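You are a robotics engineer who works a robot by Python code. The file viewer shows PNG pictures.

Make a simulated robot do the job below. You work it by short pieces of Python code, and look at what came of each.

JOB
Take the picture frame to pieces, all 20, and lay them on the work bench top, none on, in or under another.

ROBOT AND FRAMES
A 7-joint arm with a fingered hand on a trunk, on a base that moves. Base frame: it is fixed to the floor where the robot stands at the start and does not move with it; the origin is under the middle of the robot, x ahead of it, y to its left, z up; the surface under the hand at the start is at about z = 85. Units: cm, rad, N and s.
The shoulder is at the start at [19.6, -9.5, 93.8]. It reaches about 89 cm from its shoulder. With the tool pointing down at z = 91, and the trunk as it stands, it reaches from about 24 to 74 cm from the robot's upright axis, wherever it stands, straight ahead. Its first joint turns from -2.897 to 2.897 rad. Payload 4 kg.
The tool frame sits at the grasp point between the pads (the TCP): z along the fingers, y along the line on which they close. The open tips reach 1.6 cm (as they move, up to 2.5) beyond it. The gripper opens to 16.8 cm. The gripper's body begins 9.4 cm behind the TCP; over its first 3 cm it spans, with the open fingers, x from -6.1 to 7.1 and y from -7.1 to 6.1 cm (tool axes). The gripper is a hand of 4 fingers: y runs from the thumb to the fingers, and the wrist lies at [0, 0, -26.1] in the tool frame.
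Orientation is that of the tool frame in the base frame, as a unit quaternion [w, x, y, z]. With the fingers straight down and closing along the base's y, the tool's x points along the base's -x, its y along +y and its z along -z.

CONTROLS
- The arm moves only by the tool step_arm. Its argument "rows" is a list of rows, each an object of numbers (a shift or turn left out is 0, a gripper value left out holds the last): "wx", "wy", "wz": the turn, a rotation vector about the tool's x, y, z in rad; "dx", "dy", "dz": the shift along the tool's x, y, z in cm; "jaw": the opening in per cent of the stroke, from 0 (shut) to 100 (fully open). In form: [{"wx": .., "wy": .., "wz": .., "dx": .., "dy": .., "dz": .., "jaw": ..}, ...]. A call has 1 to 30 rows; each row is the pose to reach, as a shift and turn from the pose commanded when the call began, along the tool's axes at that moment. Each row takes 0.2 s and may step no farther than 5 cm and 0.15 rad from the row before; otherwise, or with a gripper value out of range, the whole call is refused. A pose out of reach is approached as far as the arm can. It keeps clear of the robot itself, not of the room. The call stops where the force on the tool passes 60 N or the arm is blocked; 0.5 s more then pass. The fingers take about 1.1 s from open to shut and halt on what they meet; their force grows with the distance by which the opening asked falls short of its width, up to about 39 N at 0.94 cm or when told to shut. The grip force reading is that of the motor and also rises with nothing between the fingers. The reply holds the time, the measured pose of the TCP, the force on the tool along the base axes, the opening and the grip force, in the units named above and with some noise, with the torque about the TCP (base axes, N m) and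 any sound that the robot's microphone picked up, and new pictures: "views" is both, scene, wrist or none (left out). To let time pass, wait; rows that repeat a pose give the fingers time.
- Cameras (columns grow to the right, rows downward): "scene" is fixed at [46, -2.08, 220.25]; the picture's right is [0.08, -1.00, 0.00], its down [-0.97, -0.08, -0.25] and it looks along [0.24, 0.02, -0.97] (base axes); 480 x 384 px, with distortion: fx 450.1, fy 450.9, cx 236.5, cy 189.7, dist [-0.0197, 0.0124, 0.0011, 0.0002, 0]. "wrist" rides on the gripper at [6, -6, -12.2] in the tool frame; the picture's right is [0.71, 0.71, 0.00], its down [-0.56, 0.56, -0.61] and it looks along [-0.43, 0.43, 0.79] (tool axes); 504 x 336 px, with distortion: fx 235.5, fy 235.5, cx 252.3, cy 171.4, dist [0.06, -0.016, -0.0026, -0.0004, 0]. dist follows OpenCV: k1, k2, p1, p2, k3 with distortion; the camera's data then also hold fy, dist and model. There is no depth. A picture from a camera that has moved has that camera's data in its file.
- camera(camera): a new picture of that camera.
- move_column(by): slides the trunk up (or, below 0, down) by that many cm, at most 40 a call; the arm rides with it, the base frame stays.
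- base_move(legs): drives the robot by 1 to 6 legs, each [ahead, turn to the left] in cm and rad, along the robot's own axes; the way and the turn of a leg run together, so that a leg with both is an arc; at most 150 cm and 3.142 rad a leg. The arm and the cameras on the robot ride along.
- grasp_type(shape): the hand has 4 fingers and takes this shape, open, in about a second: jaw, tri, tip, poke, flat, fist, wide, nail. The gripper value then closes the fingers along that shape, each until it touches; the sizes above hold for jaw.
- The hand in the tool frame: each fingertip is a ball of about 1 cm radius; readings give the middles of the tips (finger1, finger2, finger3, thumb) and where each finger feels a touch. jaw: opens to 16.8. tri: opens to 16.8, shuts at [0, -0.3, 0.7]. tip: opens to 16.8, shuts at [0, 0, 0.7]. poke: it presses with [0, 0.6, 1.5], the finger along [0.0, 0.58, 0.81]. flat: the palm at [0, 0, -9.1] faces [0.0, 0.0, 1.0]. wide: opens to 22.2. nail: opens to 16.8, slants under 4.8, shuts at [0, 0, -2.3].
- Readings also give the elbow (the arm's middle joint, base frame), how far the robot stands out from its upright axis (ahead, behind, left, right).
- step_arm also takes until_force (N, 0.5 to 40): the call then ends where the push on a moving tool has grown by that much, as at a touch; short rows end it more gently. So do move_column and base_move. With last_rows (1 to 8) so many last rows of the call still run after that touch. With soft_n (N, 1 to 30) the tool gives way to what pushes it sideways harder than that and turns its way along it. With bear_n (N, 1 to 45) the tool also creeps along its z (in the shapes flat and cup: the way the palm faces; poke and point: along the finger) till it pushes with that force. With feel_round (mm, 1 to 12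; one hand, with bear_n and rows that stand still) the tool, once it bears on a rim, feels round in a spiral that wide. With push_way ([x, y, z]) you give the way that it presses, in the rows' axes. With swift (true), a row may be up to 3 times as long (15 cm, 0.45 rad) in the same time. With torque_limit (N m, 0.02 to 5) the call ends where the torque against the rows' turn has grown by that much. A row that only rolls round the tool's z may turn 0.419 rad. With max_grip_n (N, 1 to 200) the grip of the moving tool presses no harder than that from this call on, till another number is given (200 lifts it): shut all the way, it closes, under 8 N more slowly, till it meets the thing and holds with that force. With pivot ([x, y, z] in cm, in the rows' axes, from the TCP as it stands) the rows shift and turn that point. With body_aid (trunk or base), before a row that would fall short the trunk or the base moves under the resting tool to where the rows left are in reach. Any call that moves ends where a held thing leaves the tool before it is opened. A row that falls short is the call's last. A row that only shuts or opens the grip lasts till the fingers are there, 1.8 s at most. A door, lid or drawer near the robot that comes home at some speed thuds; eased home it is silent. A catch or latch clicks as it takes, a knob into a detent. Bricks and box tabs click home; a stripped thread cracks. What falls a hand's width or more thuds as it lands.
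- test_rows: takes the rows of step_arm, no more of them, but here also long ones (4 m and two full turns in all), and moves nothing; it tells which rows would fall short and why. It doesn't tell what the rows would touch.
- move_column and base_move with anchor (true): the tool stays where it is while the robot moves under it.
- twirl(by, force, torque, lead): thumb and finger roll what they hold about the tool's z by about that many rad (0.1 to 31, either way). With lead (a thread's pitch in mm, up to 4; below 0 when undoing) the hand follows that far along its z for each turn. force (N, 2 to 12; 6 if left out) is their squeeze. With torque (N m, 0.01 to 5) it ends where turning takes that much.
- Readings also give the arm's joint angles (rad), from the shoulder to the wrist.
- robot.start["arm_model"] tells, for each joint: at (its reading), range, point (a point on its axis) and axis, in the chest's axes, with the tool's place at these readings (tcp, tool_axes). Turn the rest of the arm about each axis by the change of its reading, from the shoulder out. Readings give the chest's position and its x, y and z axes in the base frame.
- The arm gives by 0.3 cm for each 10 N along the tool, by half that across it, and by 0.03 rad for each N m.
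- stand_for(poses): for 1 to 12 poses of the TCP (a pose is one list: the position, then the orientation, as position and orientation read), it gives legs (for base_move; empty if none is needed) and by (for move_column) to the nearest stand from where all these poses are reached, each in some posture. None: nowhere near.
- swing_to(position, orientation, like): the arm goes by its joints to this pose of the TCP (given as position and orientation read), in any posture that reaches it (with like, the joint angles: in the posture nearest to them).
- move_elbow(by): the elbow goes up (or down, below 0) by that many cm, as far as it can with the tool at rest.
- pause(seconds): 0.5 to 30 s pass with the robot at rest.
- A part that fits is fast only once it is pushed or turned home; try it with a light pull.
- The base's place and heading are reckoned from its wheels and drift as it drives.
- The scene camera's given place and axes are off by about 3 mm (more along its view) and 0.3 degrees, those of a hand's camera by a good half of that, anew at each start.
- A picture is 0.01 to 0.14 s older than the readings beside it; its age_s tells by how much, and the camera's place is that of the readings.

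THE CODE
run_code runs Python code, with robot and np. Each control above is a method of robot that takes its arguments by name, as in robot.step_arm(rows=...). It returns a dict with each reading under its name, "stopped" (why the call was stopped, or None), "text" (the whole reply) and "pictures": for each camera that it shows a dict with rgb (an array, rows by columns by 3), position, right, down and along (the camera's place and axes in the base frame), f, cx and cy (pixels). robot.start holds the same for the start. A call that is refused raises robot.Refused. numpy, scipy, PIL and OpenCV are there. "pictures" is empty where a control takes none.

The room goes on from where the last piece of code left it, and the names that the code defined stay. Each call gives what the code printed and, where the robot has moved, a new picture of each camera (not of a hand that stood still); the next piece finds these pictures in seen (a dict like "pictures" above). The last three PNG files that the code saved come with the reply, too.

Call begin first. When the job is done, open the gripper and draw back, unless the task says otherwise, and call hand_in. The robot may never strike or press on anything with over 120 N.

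Request:
begin()

```text
The code runs in /workdir/runs/start0.
t: 0.0
position: [45.47, -25.1, 104.86]
orientation: [0.0, 0.0, 1.0, 0.0]
force: [-0.4, 0.6, -0.6]
wrist_torque: [-0.01, 0.01, 0.04]
gripper_width: 16.78
grasp_force: 0.1
shape: jaw
fingertips: [[9.3, -0.03, 0.66], [-0.04, 9.33, 0.67], [-9.35, 0.01, 0.72], [-0.01, -9.26, 0.72]]
joint angles: [0.609, -0.077, -0.084, 1.689, 0.026, 1.536, -2.131]
elbow: [20.9, -10.16, 127.99]
trunk travel left (down, up): [-50.2, 8.8]
robot x, y, heading: [-0.05, -0.09, -0.001]
stands out: [56.0, 25.5, 26.7, 35.5]
chest position: [0.04, -0.02, 101.89]
chest axes: [[1.0, 0.0, 0.0], [0.0, 1.0, 0.0], [0.0, 0.0, 1.0]]
at 0 s; pictures: scene, wrist
```

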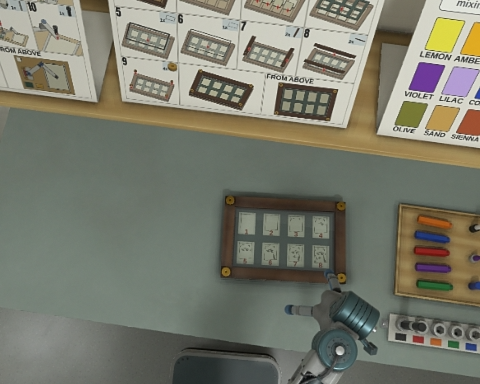

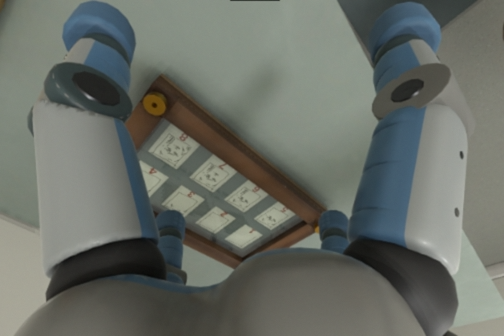

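```python
from PIL import Image
import cv2
s=robot.start
print({k:v for k,v in s.items() if k not in ('pictures','text')})
for k,p in s['pictures'].items():
    print(k,{a:b for a,b in p.items() if a!='rgb'})
im=s['pictures']['scene']['rgb']
Image.fromarray(im[0:135,100:390]).resize((290*5,135*5),Image.LANCZOS).save('a.png')
Image.fromarray(im[180:300,205:365]).resize((160*7,120*7),Image.LANCZOS).save('b.png')
Image.fromarray(s['pictures']['wrist']['rgb']).resize((504*3,336*3),Image.LANCZOS).save('c.png')
```

```text
{'stopped': None, 't': 0.0, 'position': [45.47, -25.1, 104.86], 'orientation': [0.0, 0.0, 1.0, 0.0], 'force': [-0.4, 0.6, -0.6], 'wrist_torque': [-0.01, 0.01, 0.04], 'gripper_width': 16.78, 'grasp_force': 0.1, 'shape': 'jaw', 'fingertips': [[9.3, -0.03, 0.66], [-0.04, 9.33, 0.67], [-9.35, 0.01, 0.72], [-0.01, -9.26, 0.72]], 'joint angles': [0.609, -0.077, -0.084, 1.689, 0.026, 1.536, -2.131], 'elbow': [20.9, -10.16, 127.99], 'trunk travel left (down, up)': [-50.2, 8.8], 'robot x, y, heading': [-0.05, -0.09, -0.001], 'stands out': [56.0, 25.5, 26.7, 35.5], 'chest position': [0.04, -0.02, 101.89], 'chest axes': [[1.0, 0.0, 0.0], [0.0, 1.0, 0.0], [0.0, 0.0, 1.0]], 'arm_model': {'at': [0.60982, -0.07645, -0.08308, 1.68913, 0.02688, 1.53537, -2.13105], 'range': [[-2.86234, 2.86234], [-2.35619, 2.35619], [-1.46608, 2.05949], [0.03491, 2.56563], [-1.46608, 1.46608], [-2.00713, 2.00713], [-3.00197, 3.00197]], 'point': [[6.0, 0.0, -15.97], [19.61, -9.5, -7.97], [19.61, -9.5, 0.01], [20.82, -10.22, 26.44], [39.13, -21.03, 29.29], [45.47, -25.01, 29.02], [45.47, -25.01, 22.02]], 'axis': [[0.0, 0.0, -1.0], [0.0, 0.0, -1.0], [0.5084, 0.8611, 0.0], [0.5084, 0.8611, 0.0], [-0.0304, 0.0179, -0.9994], [0.5314, 0.8471, -0.001], [-0.0004, -0.0009, -1.0]], 'slides': [False, False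, False, False, False, False, False], 'tcp': [45.46, -25.03, 2.95], 'tool_axes': [[-1.0, -0.0001, 0.0004], [-0.0001, 1.0, -0.0009], [-0.0004, -0.0009, -1.0]]}}
scene {'position': array([ 46.  ,  -2.08, 220.25]), 'right': array([ 0.078, -0.997,  0.   ]), 'down': array([-0.9664, -0.0756, -0.2457]), 'along': array([ 0.245 ,  0.0192, -0.9693]), 'f': 450.1, 'cx': 236.5, 'cy': 189.7, 'fy': 450.9, 'dist': array([-0.0197,  0.0124,  0.0011,  0.0002,  0.    ]), 'model': 'radial', 'age_s': 0.103}
wrist {'position': array([ 39.45, -31.1 , 116.82]), 'right': array([-0.7074,  0.7069, -0.0008]), 'down': array([0.5581, 0.5591, 0.6131]), 'along': array([ 0.4339,  0.4332, -0.79  ]), 'f': 235.5, 'cx': 252.3, 'cy': 171.4, 'fy': 235.5, 'dist': array([ 0.06  , -0.016 , -0.0026, -0.0004,  0.    ]), 'model': 'radial', 'age_s': 0.072}
at 0 s; pictures: a.png, b.png, c.png
```

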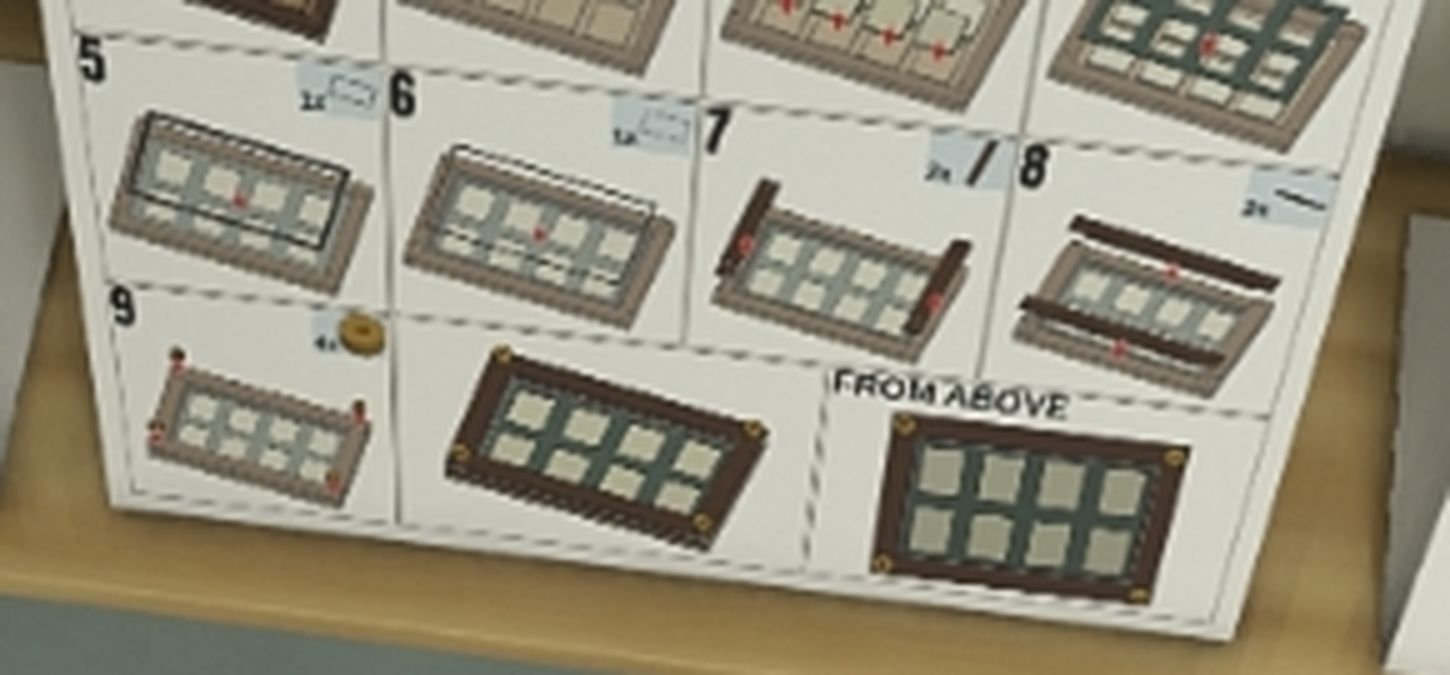

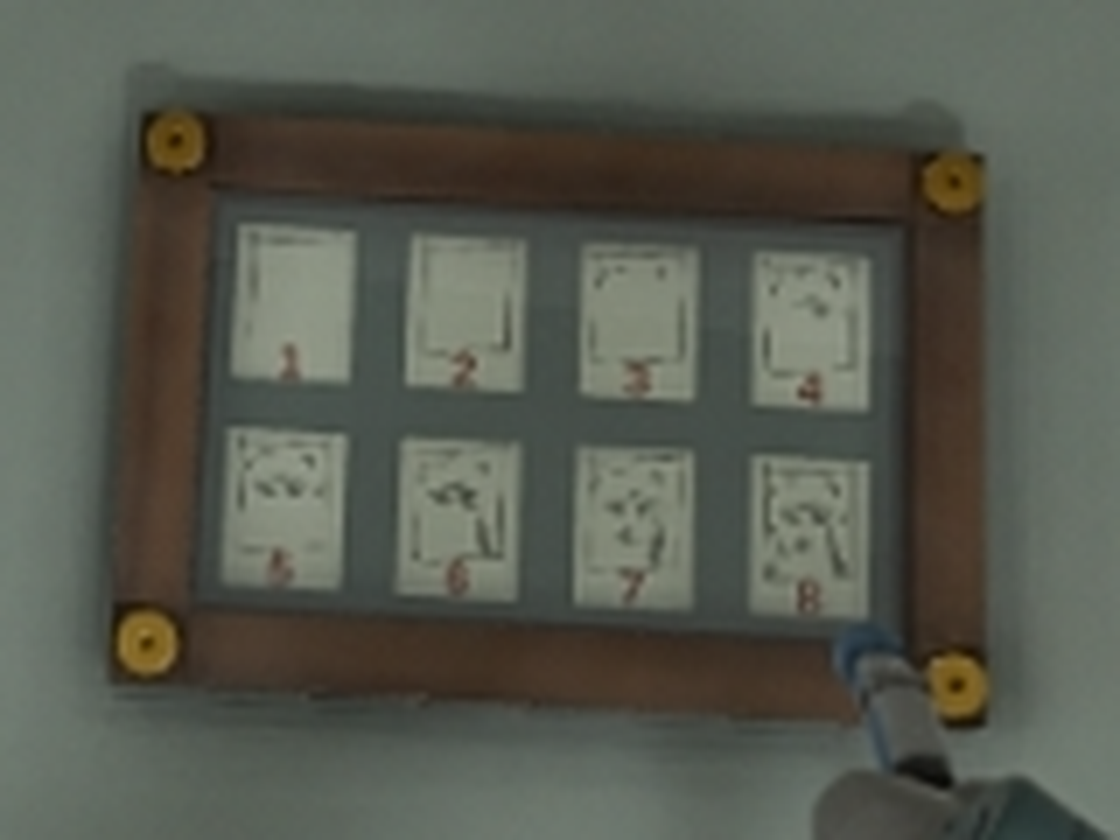

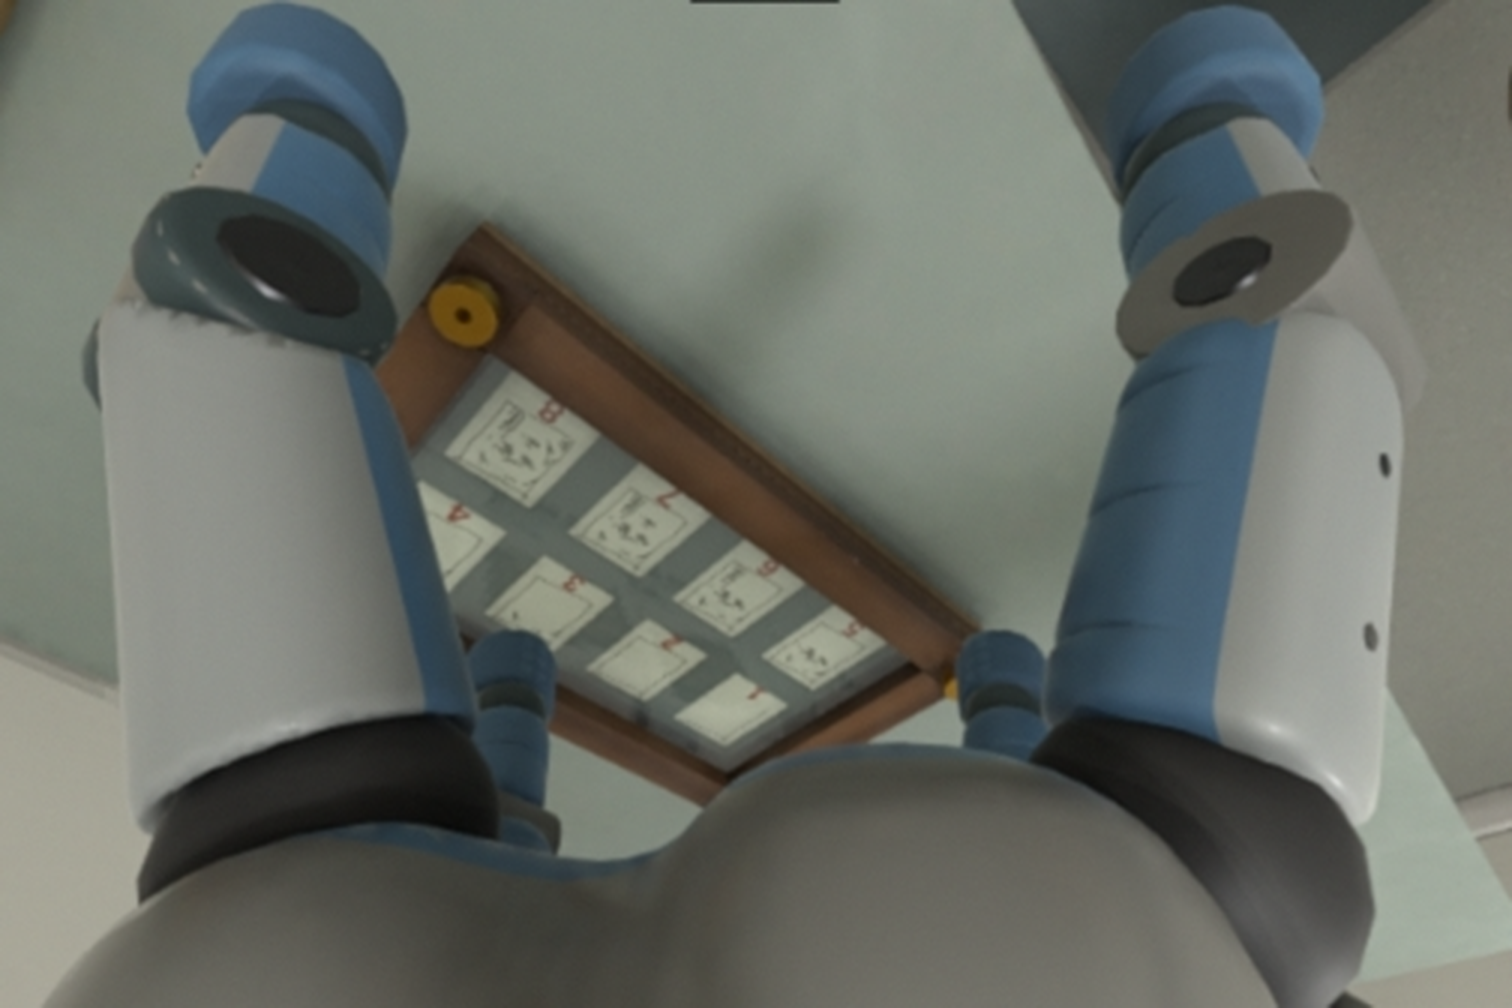

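```python
from scipy.spatial.transform import Rotation as Rot
import time
np.set_printoptions(precision=2,suppress=True,linewidth=160)
def q2R(q): return Rot.from_quat([q[1],q[2],q[3],q[0]]).as_matrix()
def R2q(R):
    q=Rot.from_matrix(R).as_quat(); return [float(q[3]),float(q[0]),float(q[1]),float(q[2])]
def Kof(p): return np.array([[p['f'],0,p['cx']],[0,p.get('fy',p['f']),p['cy']],[0,0,1.]])
def ray(p,u,v):
    x=cv2.undistortPointsIter(np.array([[[u,v]]],float),Kof(p),np.array(p['dist'],float),None,None,(cv2.TERM_CRITERIA_COUNT|cv2.TERM_CRITERIA_EPS,50,1e-9))[0,0]
    d=np.array(p['along'])+x[0]*np.array(p['right'])+x[1]*np.array(p['down'])
    return np.array(p['position'],float),d/np.linalg.norm(d)
def px2w(p,u,v,z):
    o,d=ray(p,u,v); return o+d*(z-o[2])/d[2]
def w2px(p,P):
    P=np.atleast_2d(np.array(P,float))-np.array(p['position'])
    C=np.stack([P@p['right'],P@p['down'],P@p['along']],1)
    uv,_=cv2.projectPoints(C,np.zeros(3),np.zeros(3),Kof(p),np.array(p['dist'],float))
    return uv[:,0]
def tri(rays):
    A=np.zeros((3,3));b=np.zeros(3)
    for o,d in rays:
        M=np.eye(3)-np.outer(d,d);A+=M;b+=M@o
    P=np.linalg.solve(A,b)
    return P,[float(np.linalg.norm(np.cross(P-o,d))) for o,d in rays]
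sc=s['pictures']['scene']
for n,(u,v) in dict(nutFL=(230.1,200.2),nutFR=(341.3,205.9),nutNL=(226,271.9),nutNR=(341.6,277.9)).items():
    print(n,px2w(sc,u,v,88.5))
for n,(u,v) in dict(e1=(0,306),e2=(280,347),e3=(479,375),b1=(10,108),b2=(479,172),tray1=(398,204),tray2=(394,296),tray3=(388,314),tl=(0,200)).items():
    print(n,px2w(sc,u,v,85))
wr=s['pictures']['wrist']
print(tri([ray(sc,341.6,277.9),ray(wr,463/3,315/3)]))
Image.fromarray(im).resize((480*3,384*3),Image.LANCZOS).save('a.png')
```

```text
nutFL [75.92  2.19 88.5 ]
nutFR [ 76.78 -31.15  88.5 ]
nutNL [54.7   1.65 88.5 ]
nutNR [ 55.59 -31.69  88.5 ]
e1 [39.93 66.82 85.  ]
e2 [ 35.11 -15.37  85.  ]
e3 [ 31.91 -71.8   85.  ]
b1 [101.87  76.54  85.  ]
b2 [ 91.9  -75.01  85.  ]
tray1 [ 79.56 -49.37  85.  ]
tray2 [ 51.81 -47.94  85.  ]
tray3 [ 46.58 -46.17  85.  ]
tl [71.24 73.38 85.  ]
(array([ 55.5 , -31.41,  89.75]), [0.002995916284129672, 0.0029959162841289313])
at 0 s; pictures: a.png
```

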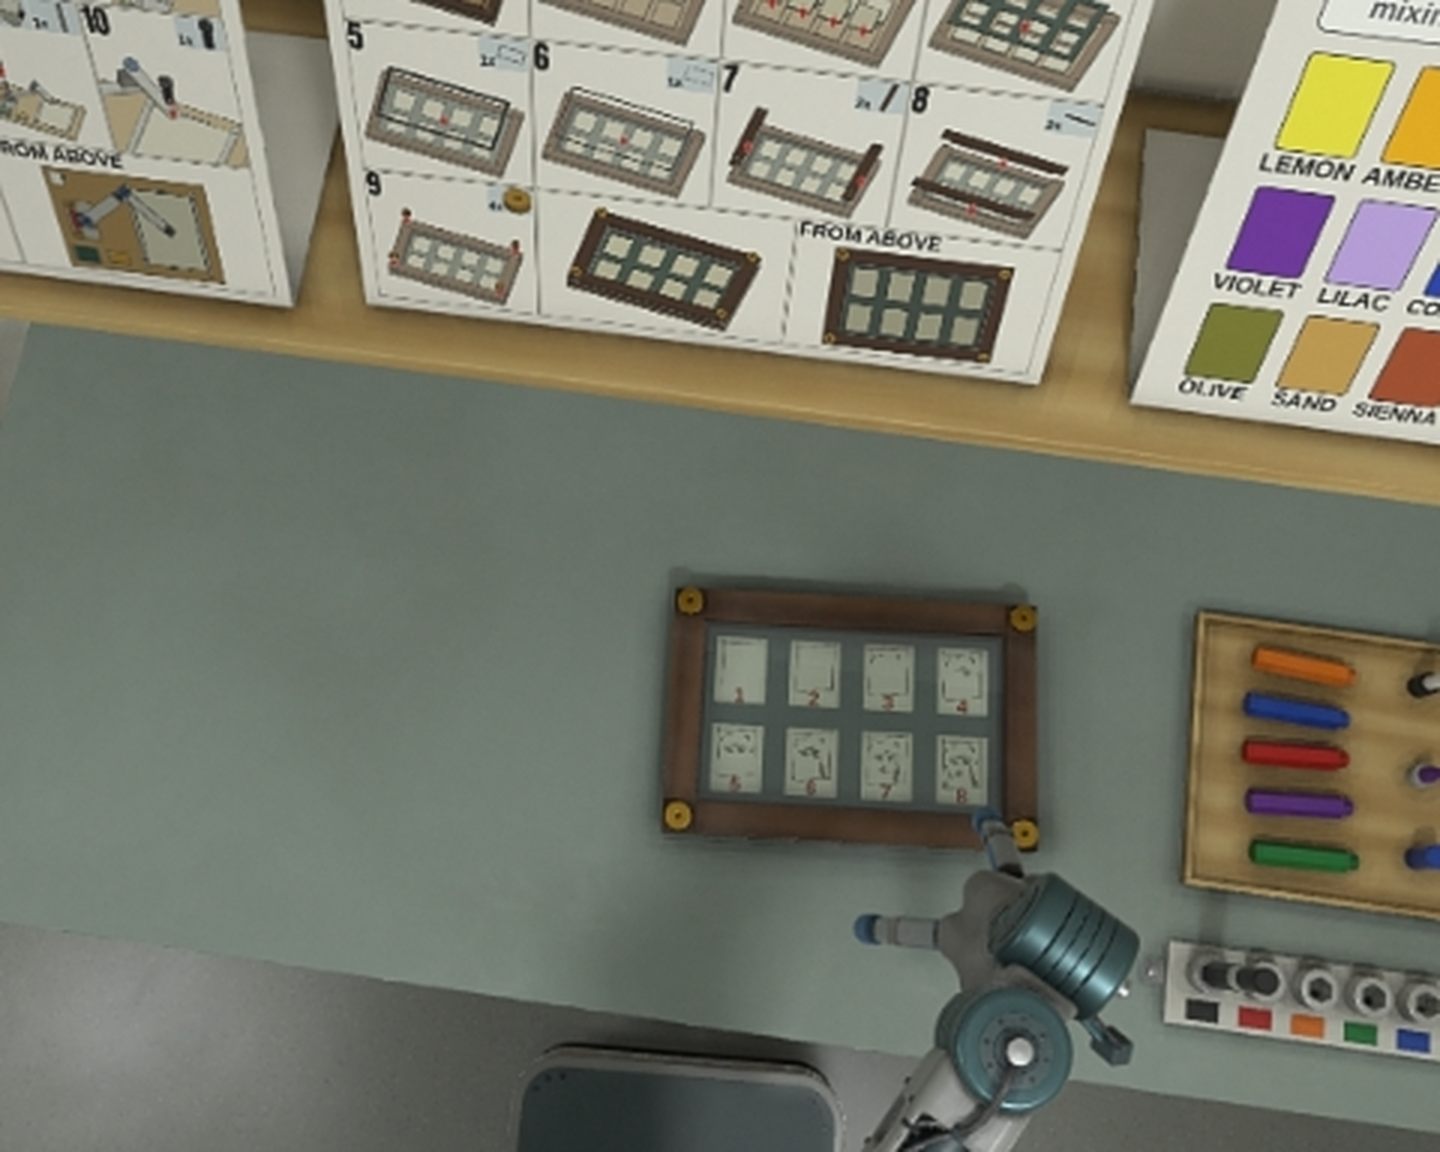

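```python
last=dict(s)
LOG=[]
def upd(r):
    global last
    last=r; return r
def pose():
    return np.array(last['position'],float),q2R(last['orientation'])
def brief(r=None):
    r=r or last
    print('t',r.get('t'),'pos',r['position'],'q',r['orientation'],'F',r['force'],'w',r['gripper_width'],'g',r['grasp_force'],'stop',r['stopped'])
CMD=None
def getcmd():
    return CMD if CMD is not None else pose()
def mkrows(P0,R0,wps,step=3.0,rstep=0.12):
    rows=[];Pp,Rp=P0,R0
    for wp in wps:
        P,R=np.array(wp[0],float),wp[1]
        jaw=wp[2] if len(wp)>2 else None
        rv=Rot.from_matrix(Rp.T@R).as_rotvec()
        n=max(1,int(np.ceil(np.linalg.norm(P-Pp)/step-1e-6)),int(np.ceil(np.linalg.norm(rv)/rstep-1e-6)))
        for i in range(1,n+1):
            Pi=Pp+(P-Pp)*i/n; Ri=Rp@Rot.from_rotvec(rv*i/n).as_matrix()
            rows.append((Pi,Ri,jaw))
        Pp,Rp=P,R
    return rows
def torows(P0,R0,L):
    out=[]
    for P,R,j in L:
        d=R0.T@(P-P0); w=Rot.from_matrix(R0.T@R).as_rotvec()
        row=dict(dx=float(d[0]),dy=float(d[1]),dz=float(d[2]),wx=float(w[0]),wy=float(w[1]),wz=float(w[2]))
        if j is not None: row['jaw']=float(j)
        out.append(row)
    return out
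def go(P=None,R=None,jaw=None,step=3.0,rstep=0.12,wps=None,hold=0,**kw):
    global CMD
    P0,R0=getcmd()
    if wps is None:
        wps=[(P0 if P is None else P,R0 if R is None else R,jaw)]
    L=mkrows(P0,R0,wps,step,rstep)
    L+= [L[-1]]*hold
    r=None
    while L:
        ch,L=L[:28],L[28:]
        r=upd(robot.step_arm(rows=torows(P0,R0,ch),**kw))
        if r['stopped'] or 'bear_n' in kw or 'soft_n' in kw:
            CMD=None
            if r['stopped']: print('STOPPED:',r['stopped']); break
            P0,R0=pose()
        else:
            CMD=(ch[-1][0],ch[-1][1]); P0,R0=CMD
    return r
RD=np.array([[-1,0,0],[0,1,0],[0,0,-1.]])
def Rz(a): return Rot.from_rotvec([0,0,a]).as_matrix()
def Rdown(deg): return Rz(np.radians(deg))@RD
def test(P,R):
    P0,R0=getcmd()
    r=robot.test_rows(rows=torows(P0,R0,mkrows(P0,R0,[(P,R)],10,0.4)))
    return r['text'] if 'text' in r else r
def snap(cam='wrist'):
    r=robot.camera(camera=cam); return r['pictures'][cam]
def save(p,name,box=None,k=3):
    a=p['rgb'] if isinstance(p,dict) else p
    if box: a=a[box[1]:box[3],box[0]:box[2]]
    Image.fromarray(a).resize((int(a.shape[1]*k),int(a.shape[0]*k)),Image.LANCZOS).save(name)
# view: camera side toward the robot, tool pitched forward
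Rv=Rot.from_rotvec([0,-np.radians(25),0]).as_matrix()@Rdown(-45)
print(Rv@np.array([-0.43,0.43,0.79]), Rv@np.array([-0.56,0.56,-0.61]))
Rv=Rot.from_rotvec([0,-np.radians(55),0]).as_matrix()@Rdown(-45)
print(test(np.array([75,-3,125.]),Rv))
```

```text
[ 0.89 -0.   -0.46] [ 0.46 -0.    0.89]
every row is in reach
fingertips at the last pose, as now bent (base frame): [[71.8, 3.7, 119.1], [79.3, 3.7, 129.9], [79.3, -9.5, 129.9], [71.8, -9.5, 119.1]]
at 0 s; pictures: scene, wrist
```

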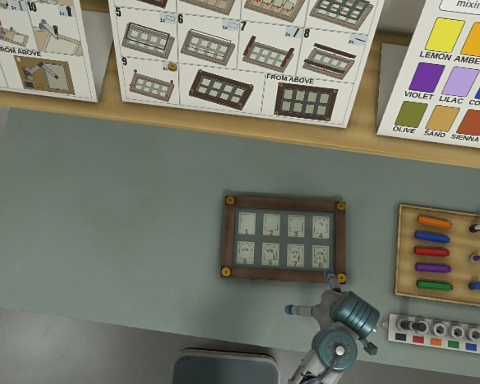

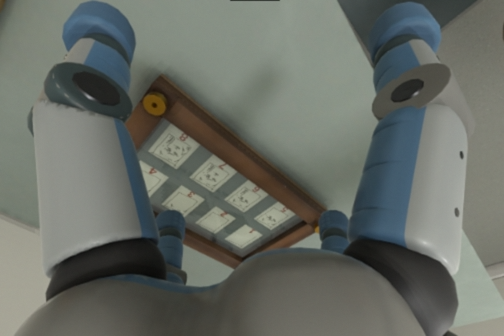

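```python
go([48,-22,116]); 
r=go([72,0,124],Rv); brief(); print(last['joint angles'])
p=snap()
save(p['rgb'][::-1,::-1],'a.png')
```

```text
t 4.1 pos [72.15, -0.04, 123.89] q [0.426, 0.342, 0.819, 0.175] F [-0.7, 0.0, 1.6] w 16.78 g 0.0 stop None
[0.667, -1.201, 0.641, 0.164, 1.323, 1.122, -1.751]
at 4 s; pictures: scene, wrist, a.png
```

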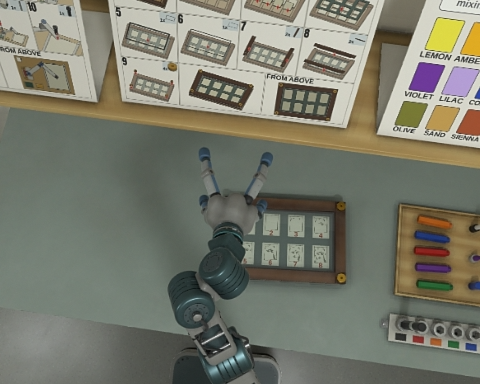

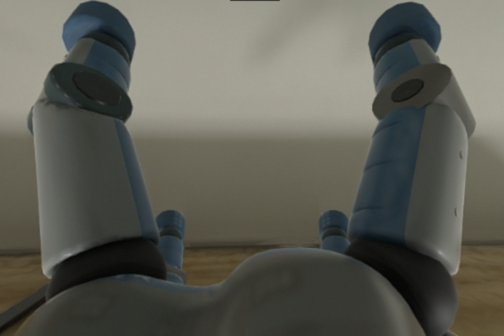

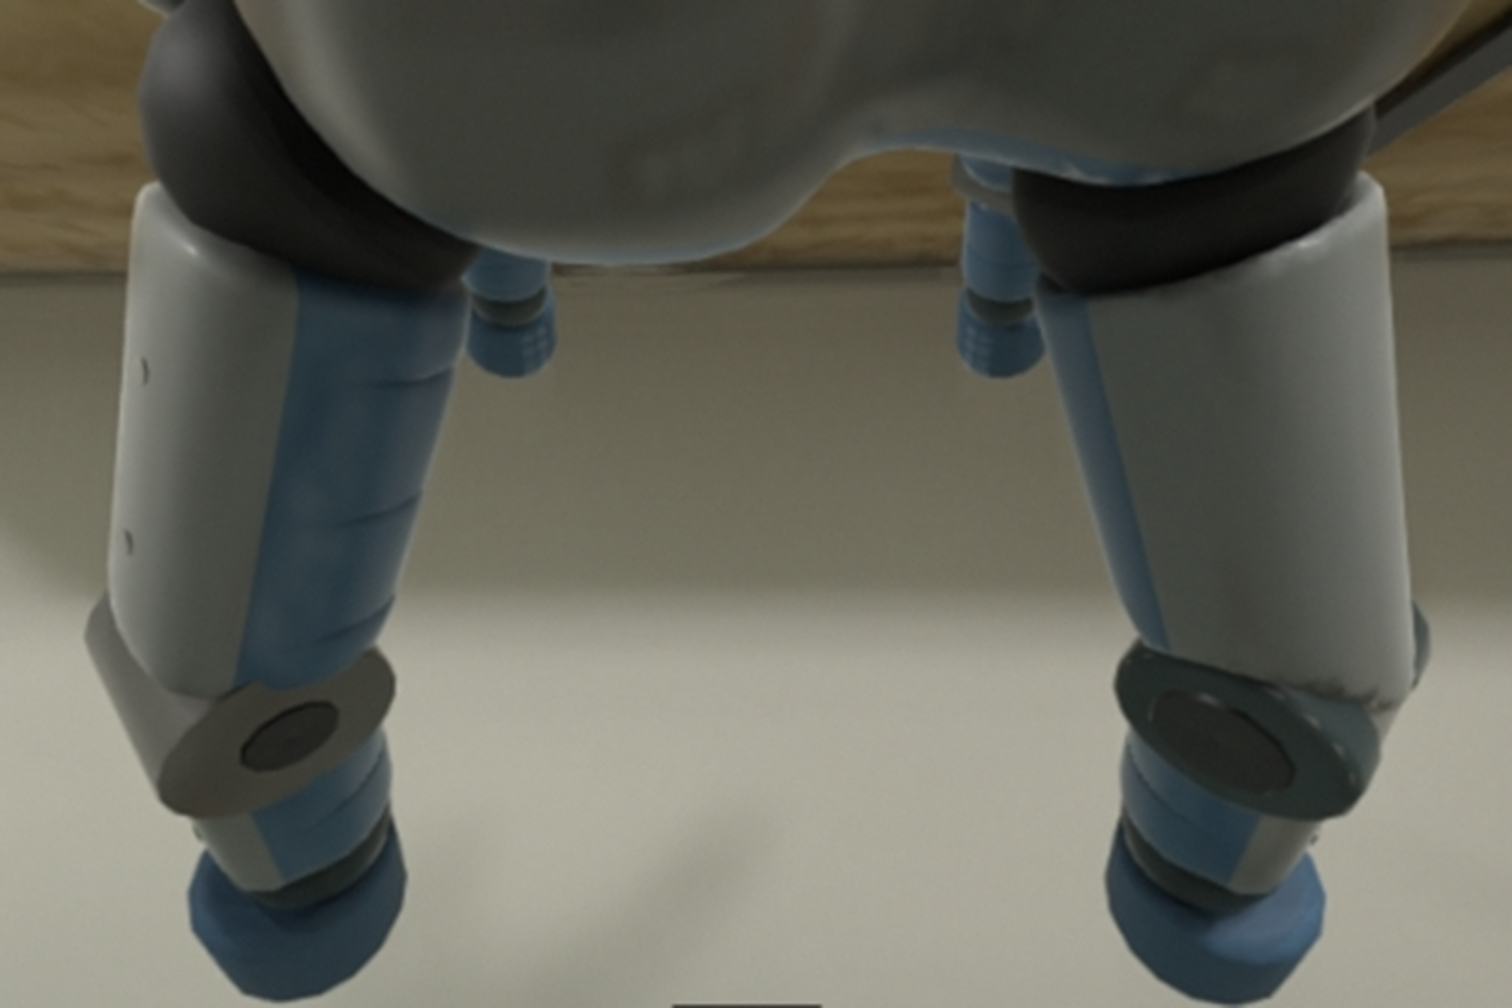

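```python
p1=p
print(p['position'],p['along'])
r=go([58,0,124],Rv); brief(); p2=snap()
Rv2=Rot.from_rotvec([0,-np.radians(75),0]).as_matrix()@Rdown(-45)
print(test(np.array([58,0,140.]),Rv2))
save(p2['rgb'][::-1,::-1],'a.png',k=2)
```

```text
[ 57.4    0.06 123.94] [ 1.   -0.01  0.05]
t 5.6 pos [57.83, 0.01, 123.76] q [0.427, 0.34, 0.82, 0.175] F [-0.4, -0.2, -0.7] w 16.78 g 0.0 stop None
every row is in reach
fingertips at the last pose, as now bent (base frame): [[57.0, 6.7, 133.3], [60.4, 6.7, 146.0], [60.4, -6.5, 146.1], [57.0, -6.5, 133.4]]
at 6 s; pictures: scene, wrist, a.png
```

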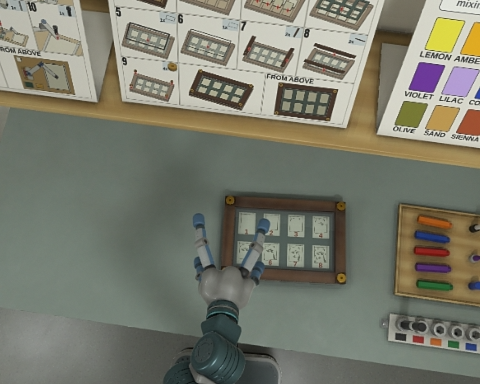

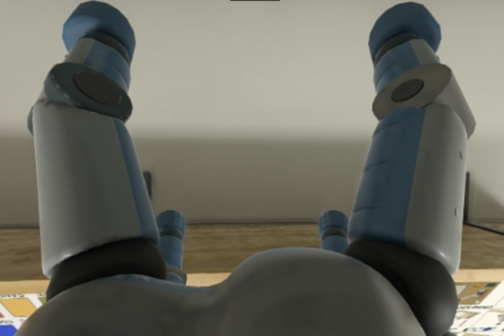

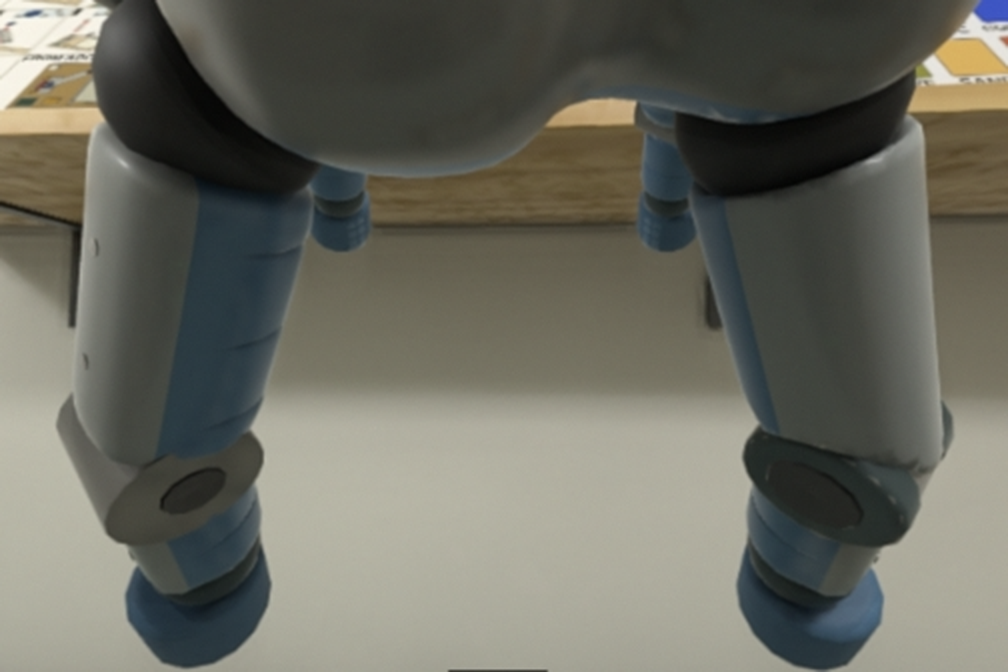

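```python
def xz(rs):
    A=[];b=[]
    for o,d in rs:
        A.append([d[2],-d[0]]);b.append(d[2]*o[0]-d[0]*o[2])
    return np.linalg.lstsq(np.array(A),np.array(b),rcond=None)[0]
print('wall',xz([ray(p1,252,246),ray(p2,252,224)]))
print('front low',xz([ray(p2,204,273),ray(sc,236,140)]))
print('front top',xz([ray(p2,204,286),ray(sc,236,134)]))
```

```text
wall [100.55 139.9 ]
front low [ 75.91 140.08]
front top [ 76.31 142.16]
at 6 s; pictures: none, as the robot has not moved
```

```python
Rv2=Rot.from_rotvec([0,-np.radians(62),0]).as_matrix()@Rdown(-45)
print(test(np.array([62,0,156.]),Rv2))
Rv3=Rot.from_rotvec([0,-np.radians(75),0]).as_matrix()@Rdown(-45)
print(test(np.array([62,0,156.]),Rv3))
print(last['joint angles'],last['elbow'],last['trunk travel left (down, up)'])
```

```text
would fall short: row 3, 4 (row 3: the arm is stretched; short by 6.2 cm and 0.017 rad; no clear posture reaches the last pose from here; with body_aid the robot looks for a place from which the rows are in reach)
fingertips at the last pose, as now bent (base frame): [[59.5, 6.7, 149.7], [65.7, 6.7, 161.4], [65.7, -6.5, 161.4], [59.5, -6.5, 149.8]]
would fall short: row 3, 4 (row 3: the arm is stretched; short by 1.7 cm and 0.017 rad; no clear posture reaches the last pose from here; it does with the tool turned by [0.0, -0.524, 0.0] rad about the base axes; with body_aid the robot looks for a place from which the rows are in reach)
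fingertips at the last pose, as now bent (base frame): [[61.0, 6.7, 149.3], [64.4, 6.7, 162.0], [64.4, -6.5, 162.1], [61.0, -6.5, 149.4]]
[1.513, -2.244, 0.585, 0.316, 1.356, 0.974, -1.621] [20.02, -4.63, 122.0] [-50.2, 8.8]
at 6 s; pictures: scene, wrist
```

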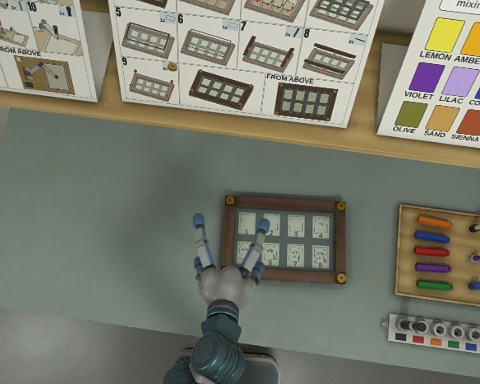

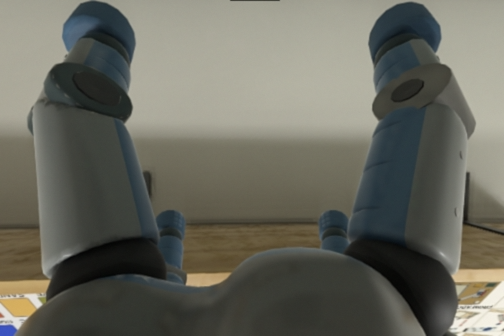

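```python
r=upd(robot.move_column(by=8)); CMD=None; brief()
print(test(np.array([62,0,156.]),Rv3))
r=go([62,0,156.],Rv3); brief(); p3=snap()
save(p3['rgb'][::-1,::-1],'a.png',k=3)
```

```text
t 7.1 pos [57.81, 0.09, 131.9] q [0.426, 0.34, 0.82, 0.175] F [-0.1, -0.6, 0.3] w 16.78 g 0.1 stop None
every row is in reach
fingertips at the last pose, as now bent (base frame): [[60.9, 6.5, 149.5], [64.3, 6.5, 162.2], [64.3, -6.7, 162.2], [61.0, -6.7, 149.5]]
t 10.2 pos [61.95, -0.17, 156.26] q [0.561, 0.304, 0.733, 0.236] F [-0.5, 0.1, 0.5] w 16.78 g 0.2 stop None
at 10 s; pictures: scene, wrist, a.png
```

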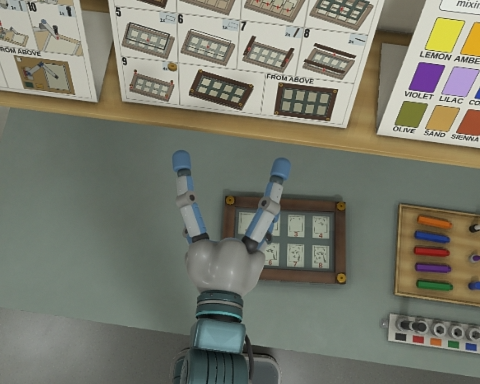

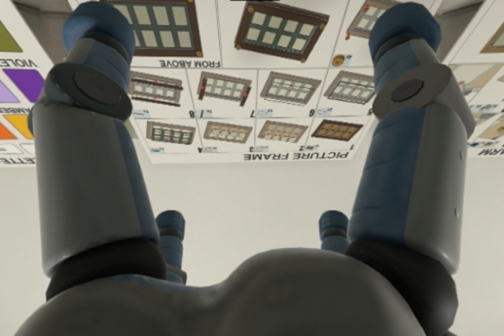

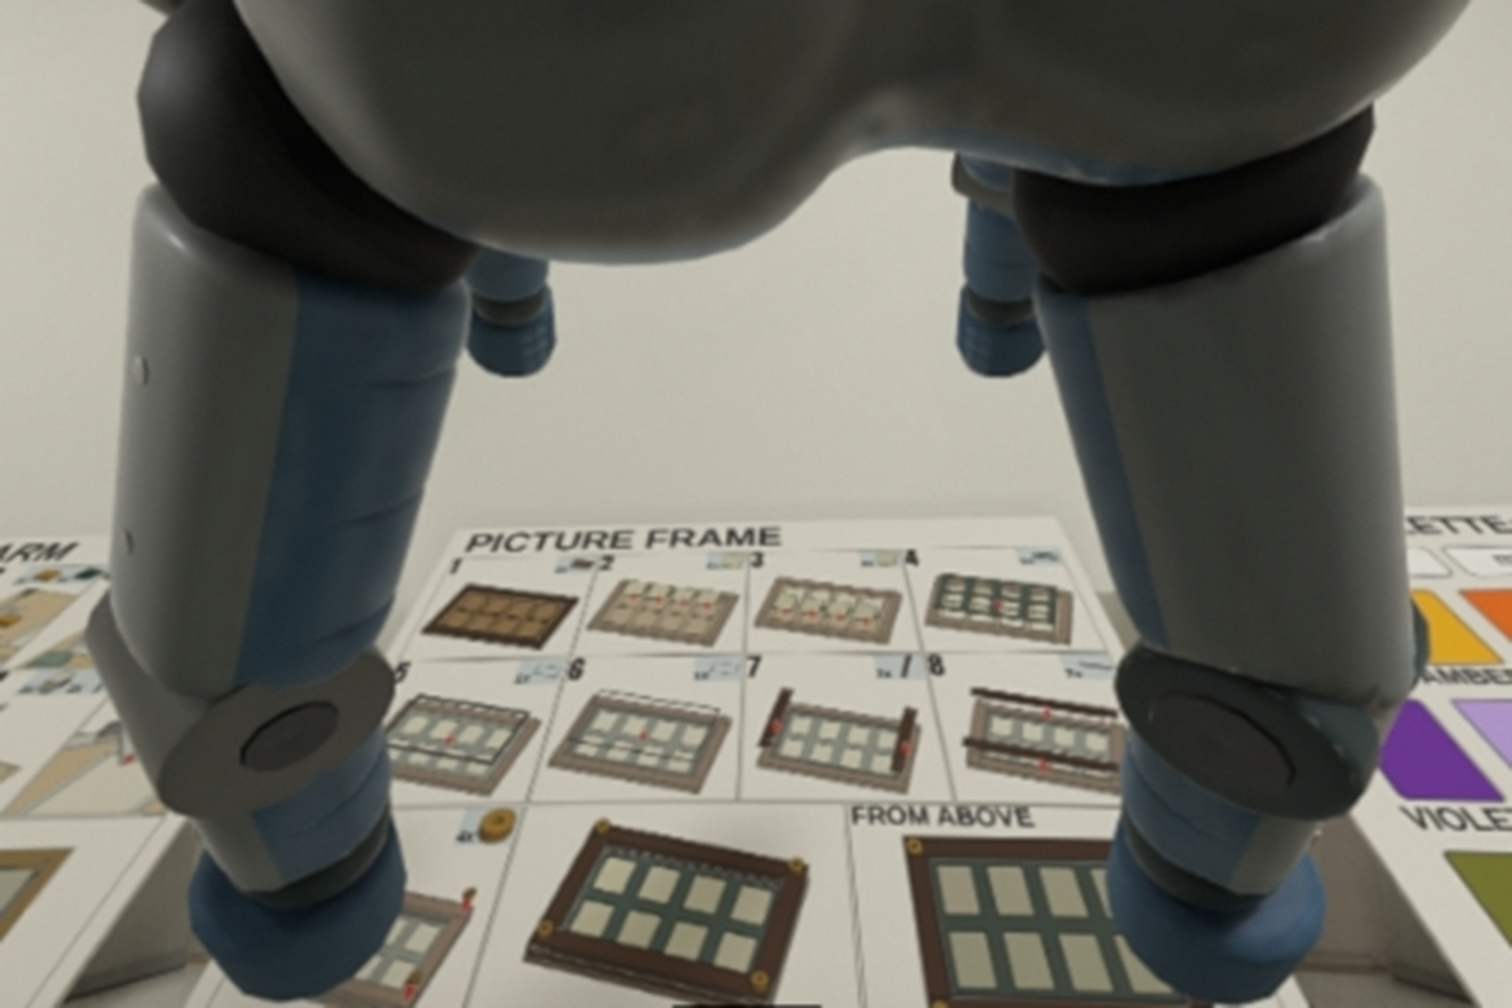

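```python
print(tri([ray(sc,346,128),ray(p3,504-1150/3,0)]))
print('7 label',tri([ray(sc,243.3,26),ray(p3,504-753/3,336-666/3)]))
print('FROM',tri([ray(sc,268,76),ray(p3,504-856/3,336-815/3)]))
for P,a in [([74,0,162.],70),([74,0,166.],75),([72,0,164.],70)]:
    print(P,a,test(np.array(P),Rot.from_rotvec([0,-np.radians(a),0]).as_matrix()@Rdown(-45)))
```

```text
(array([ 79.13, -16.89, 144.51]), [2.667937609984079, 2.6679376099840826])
7 label (array([ 88.42,   0.11, 157.87]), [0.053210779697432486, 0.053210779697433444])
FROM (array([ 84.02,  -4.58, 150.51]), [0.06947088910739355, 0.06947088910740153])
[74, 0, 162.0] 70 would fall short: row 1, 2 (row 1: the arm is stretched; short by 6.3 cm and 0.035 rad; no clear posture reaches the last pose from here; with body_aid the robot looks for a place from which the rows are in reach)
fingertips at the last pose, as now bent (base frame): [[72.4, 6.5, 155.6], [76.8, 6.5, 168.0], [76.9, -6.7, 168.0], [72.4, -6.6, 155.6]]
[74, 0, 166.0] 75 would fall short: row 1, 2 (row 1: the arm is stretched; short by 7.4 cm and 0.0 rad; no clear posture reaches the last pose from here; with body_aid the robot looks for a place from which the rows are in reach)
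fingertips at the last pose, as now bent (base frame): [[72.9, 6.5, 159.5], [76.3, 6.5, 172.2], [76.3, -6.7, 172.2], [72.9, -6.6, 159.5]]
[72, 0, 164.0] 70 would fall short: row 1, 2 (row 1: the arm is stretched; short by 6.1 cm and 0.035 rad; no clear posture reaches the last pose from here; with body_aid the robot looks for a place from which the rows are in reach)
fingertips at the last pose, as now bent (base frame): [[70.4, 6.5, 157.6], [74.8, 6.5, 170.0], [74.9, -6.7, 170.0], [70.4, -6.7, 157.6]]
at 10 s; pictures: scene, wrist
```

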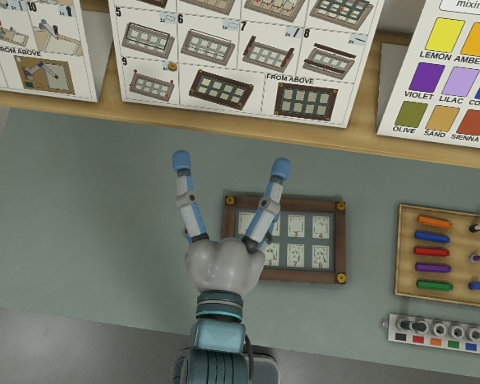

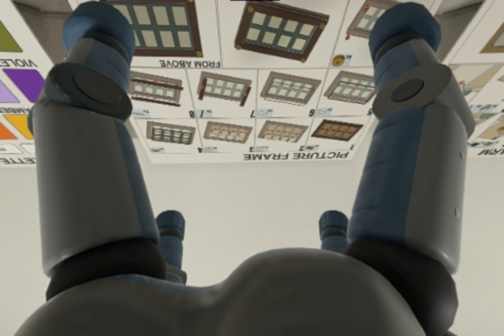

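```python
Rv4=Rot.from_rotvec([0,-np.radians(84),0]).as_matrix()@Rdown(-45)
t=test(np.array([74,3,160.]),Rv4);print(t)
if t.startswith('every'):
    go([74,3,160.],Rv4,step=2);brief()
    ims=[snap()['rgb'].astype(float) for i in range(4)]
    a=np.mean(ims,0).astype(np.uint8)[::-1,::-1]
    save(a,'a.png',box=(100,130,400,336),k=5)
```

```text
would fall short: row 1, 2 (row 1: the arm is stretched; short by 4.4 cm and 0.052 rad; no clear posture reaches the last pose from here; it does with the tool turned by [0.035, -0.367, 0.367] rad about the base axes; with body_aid the robot looks for a place from which the rows are in reach)
fingertips at the last pose, as now bent (base frame): [[74.0, 9.5, 153.4], [75.3, 9.5, 166.5], [75.3, -3.7, 166.5], [74.0, -3.6, 153.4]]
at 10 s; pictures: scene, wrist
```

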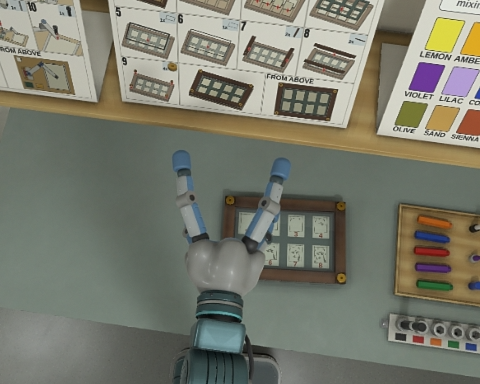

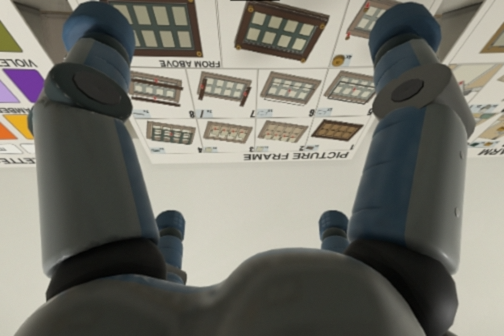

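```python
for P,a in [([73,2,157.],84),([71,2,157.],84),([70,0,156.],82),([68,0,156.],80)]:
    Rv4=Rot.from_rotvec([0,-np.radians(a),0]).as_matrix()@Rdown(-45)
    t=test(np.array(P),Rv4);print(t[:80])
    if t.startswith('every'):
        go(P,Rv4,step=2);brief()
        ims=[snap()['rgb'].astype(float) for i in range(4)]
        a=np.mean(ims,0).astype(np.uint8)[::-1,::-1]
        save(a,'a.png',box=(100,130,400,336),k=5)
        break
```

```text
every row is in reach
fingertips at the last pose, as now bent (base frame): [[7
t 12.0 pos [72.03, 1.67, 156.89] q [0.615, 0.287, 0.688, 0.257] F [-0.1, 1.1, 0.3] w 16.78 g 0.0 stop None
at 12 s; pictures: scene, wrist, a.png
```

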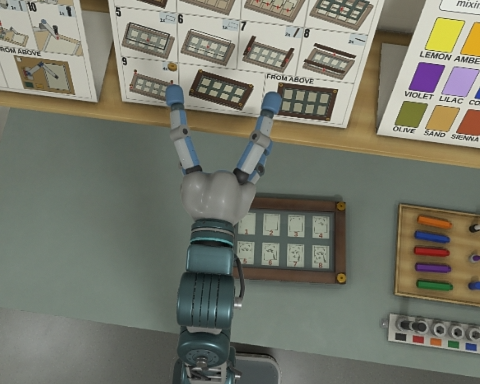

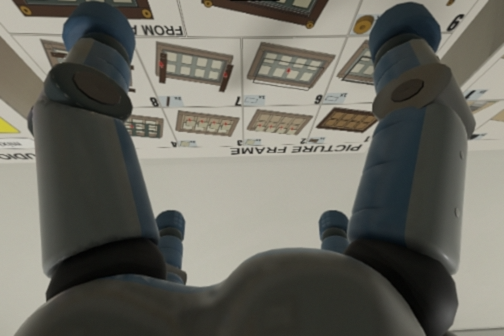

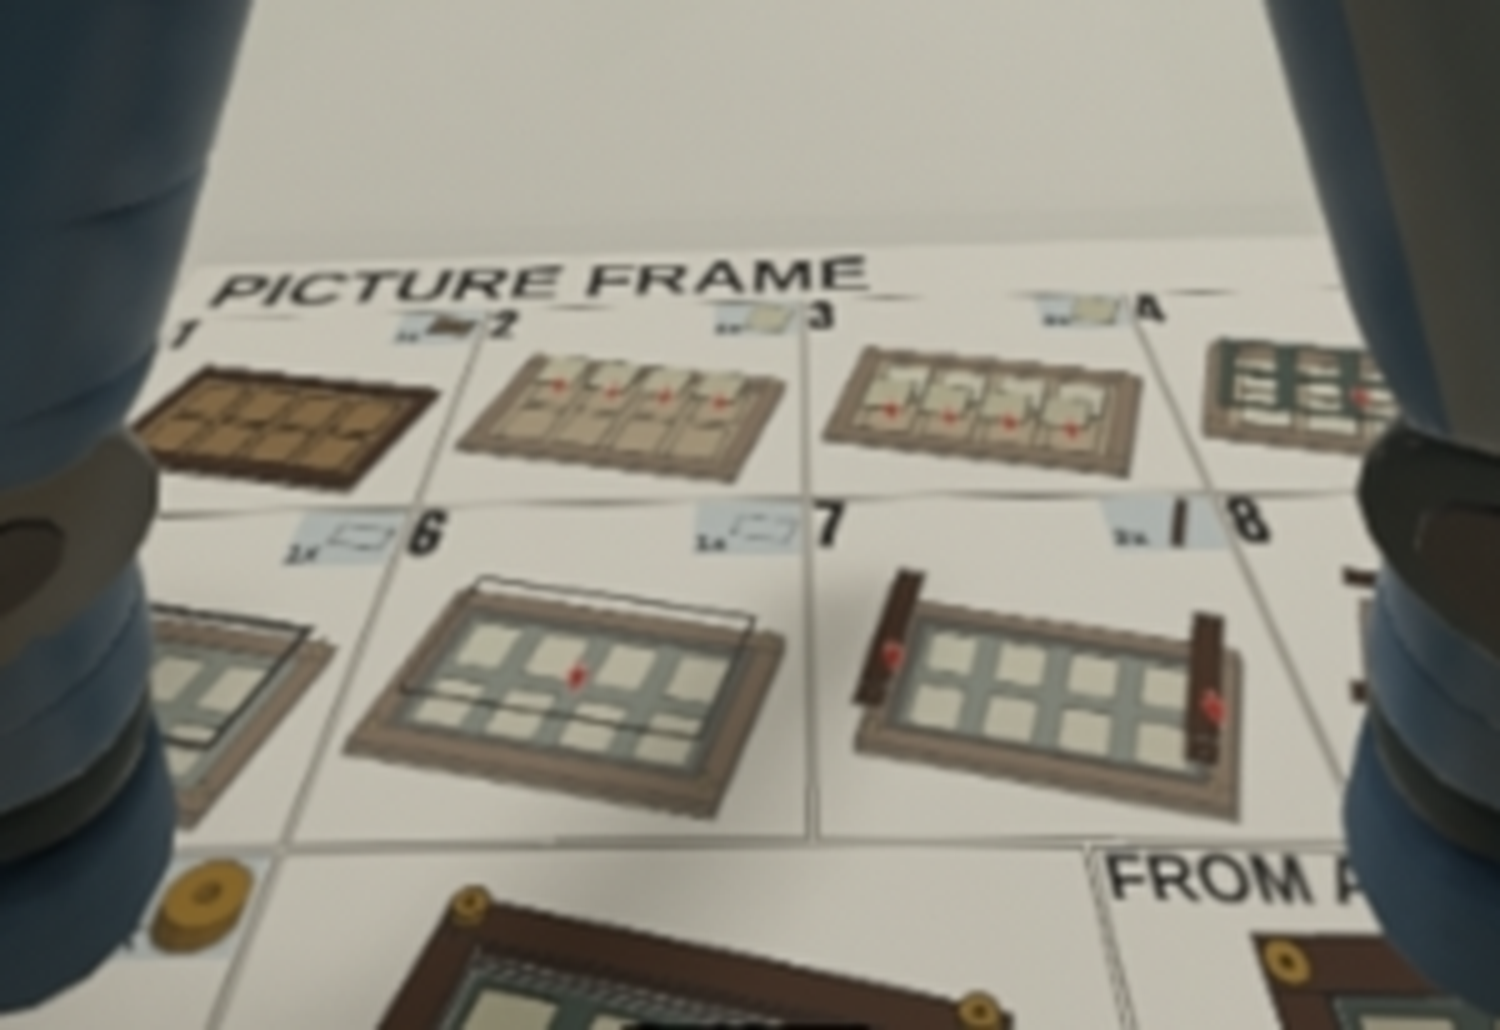

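```python
CMD=None
go([57,0,150.],Rv3);go([56,0,130.],Rv);brief()
r=upd(robot.move_column(by=-8)); CMD=None; brief()
go([52,-8,106.],Rdown(-45));brief();print(last['joint angles'],last['elbow'])
pa=snap(); save(pa['rgb'][::-1,::-1],'a.png',k=3)
```

```text
t 16.4 pos [55.95, -0.1, 130.23] q [0.428, 0.336, 0.82, 0.179] F [-0.1, -0.8, 0.0] w 16.78 g 0.0 stop None
t 17.9 pos [55.9, -0.06, 122.14] q [0.428, 0.337, 0.82, 0.177] F [-0.1, -0.4, -1.0] w 16.78 g 0.1 stop None
t 20.1 pos [51.81, -8.23, 106.08] q [-0.002, 0.385, 0.923, -0.002] F [-0.4, 0.1, -0.4] w 16.78 g 0.1 stop None
[0.449, -0.372, -0.044, 1.606, -0.208, 1.585, -0.649] [23.53, -7.11, 128.26]
at 20 s; pictures: scene, wrist, a.png
```

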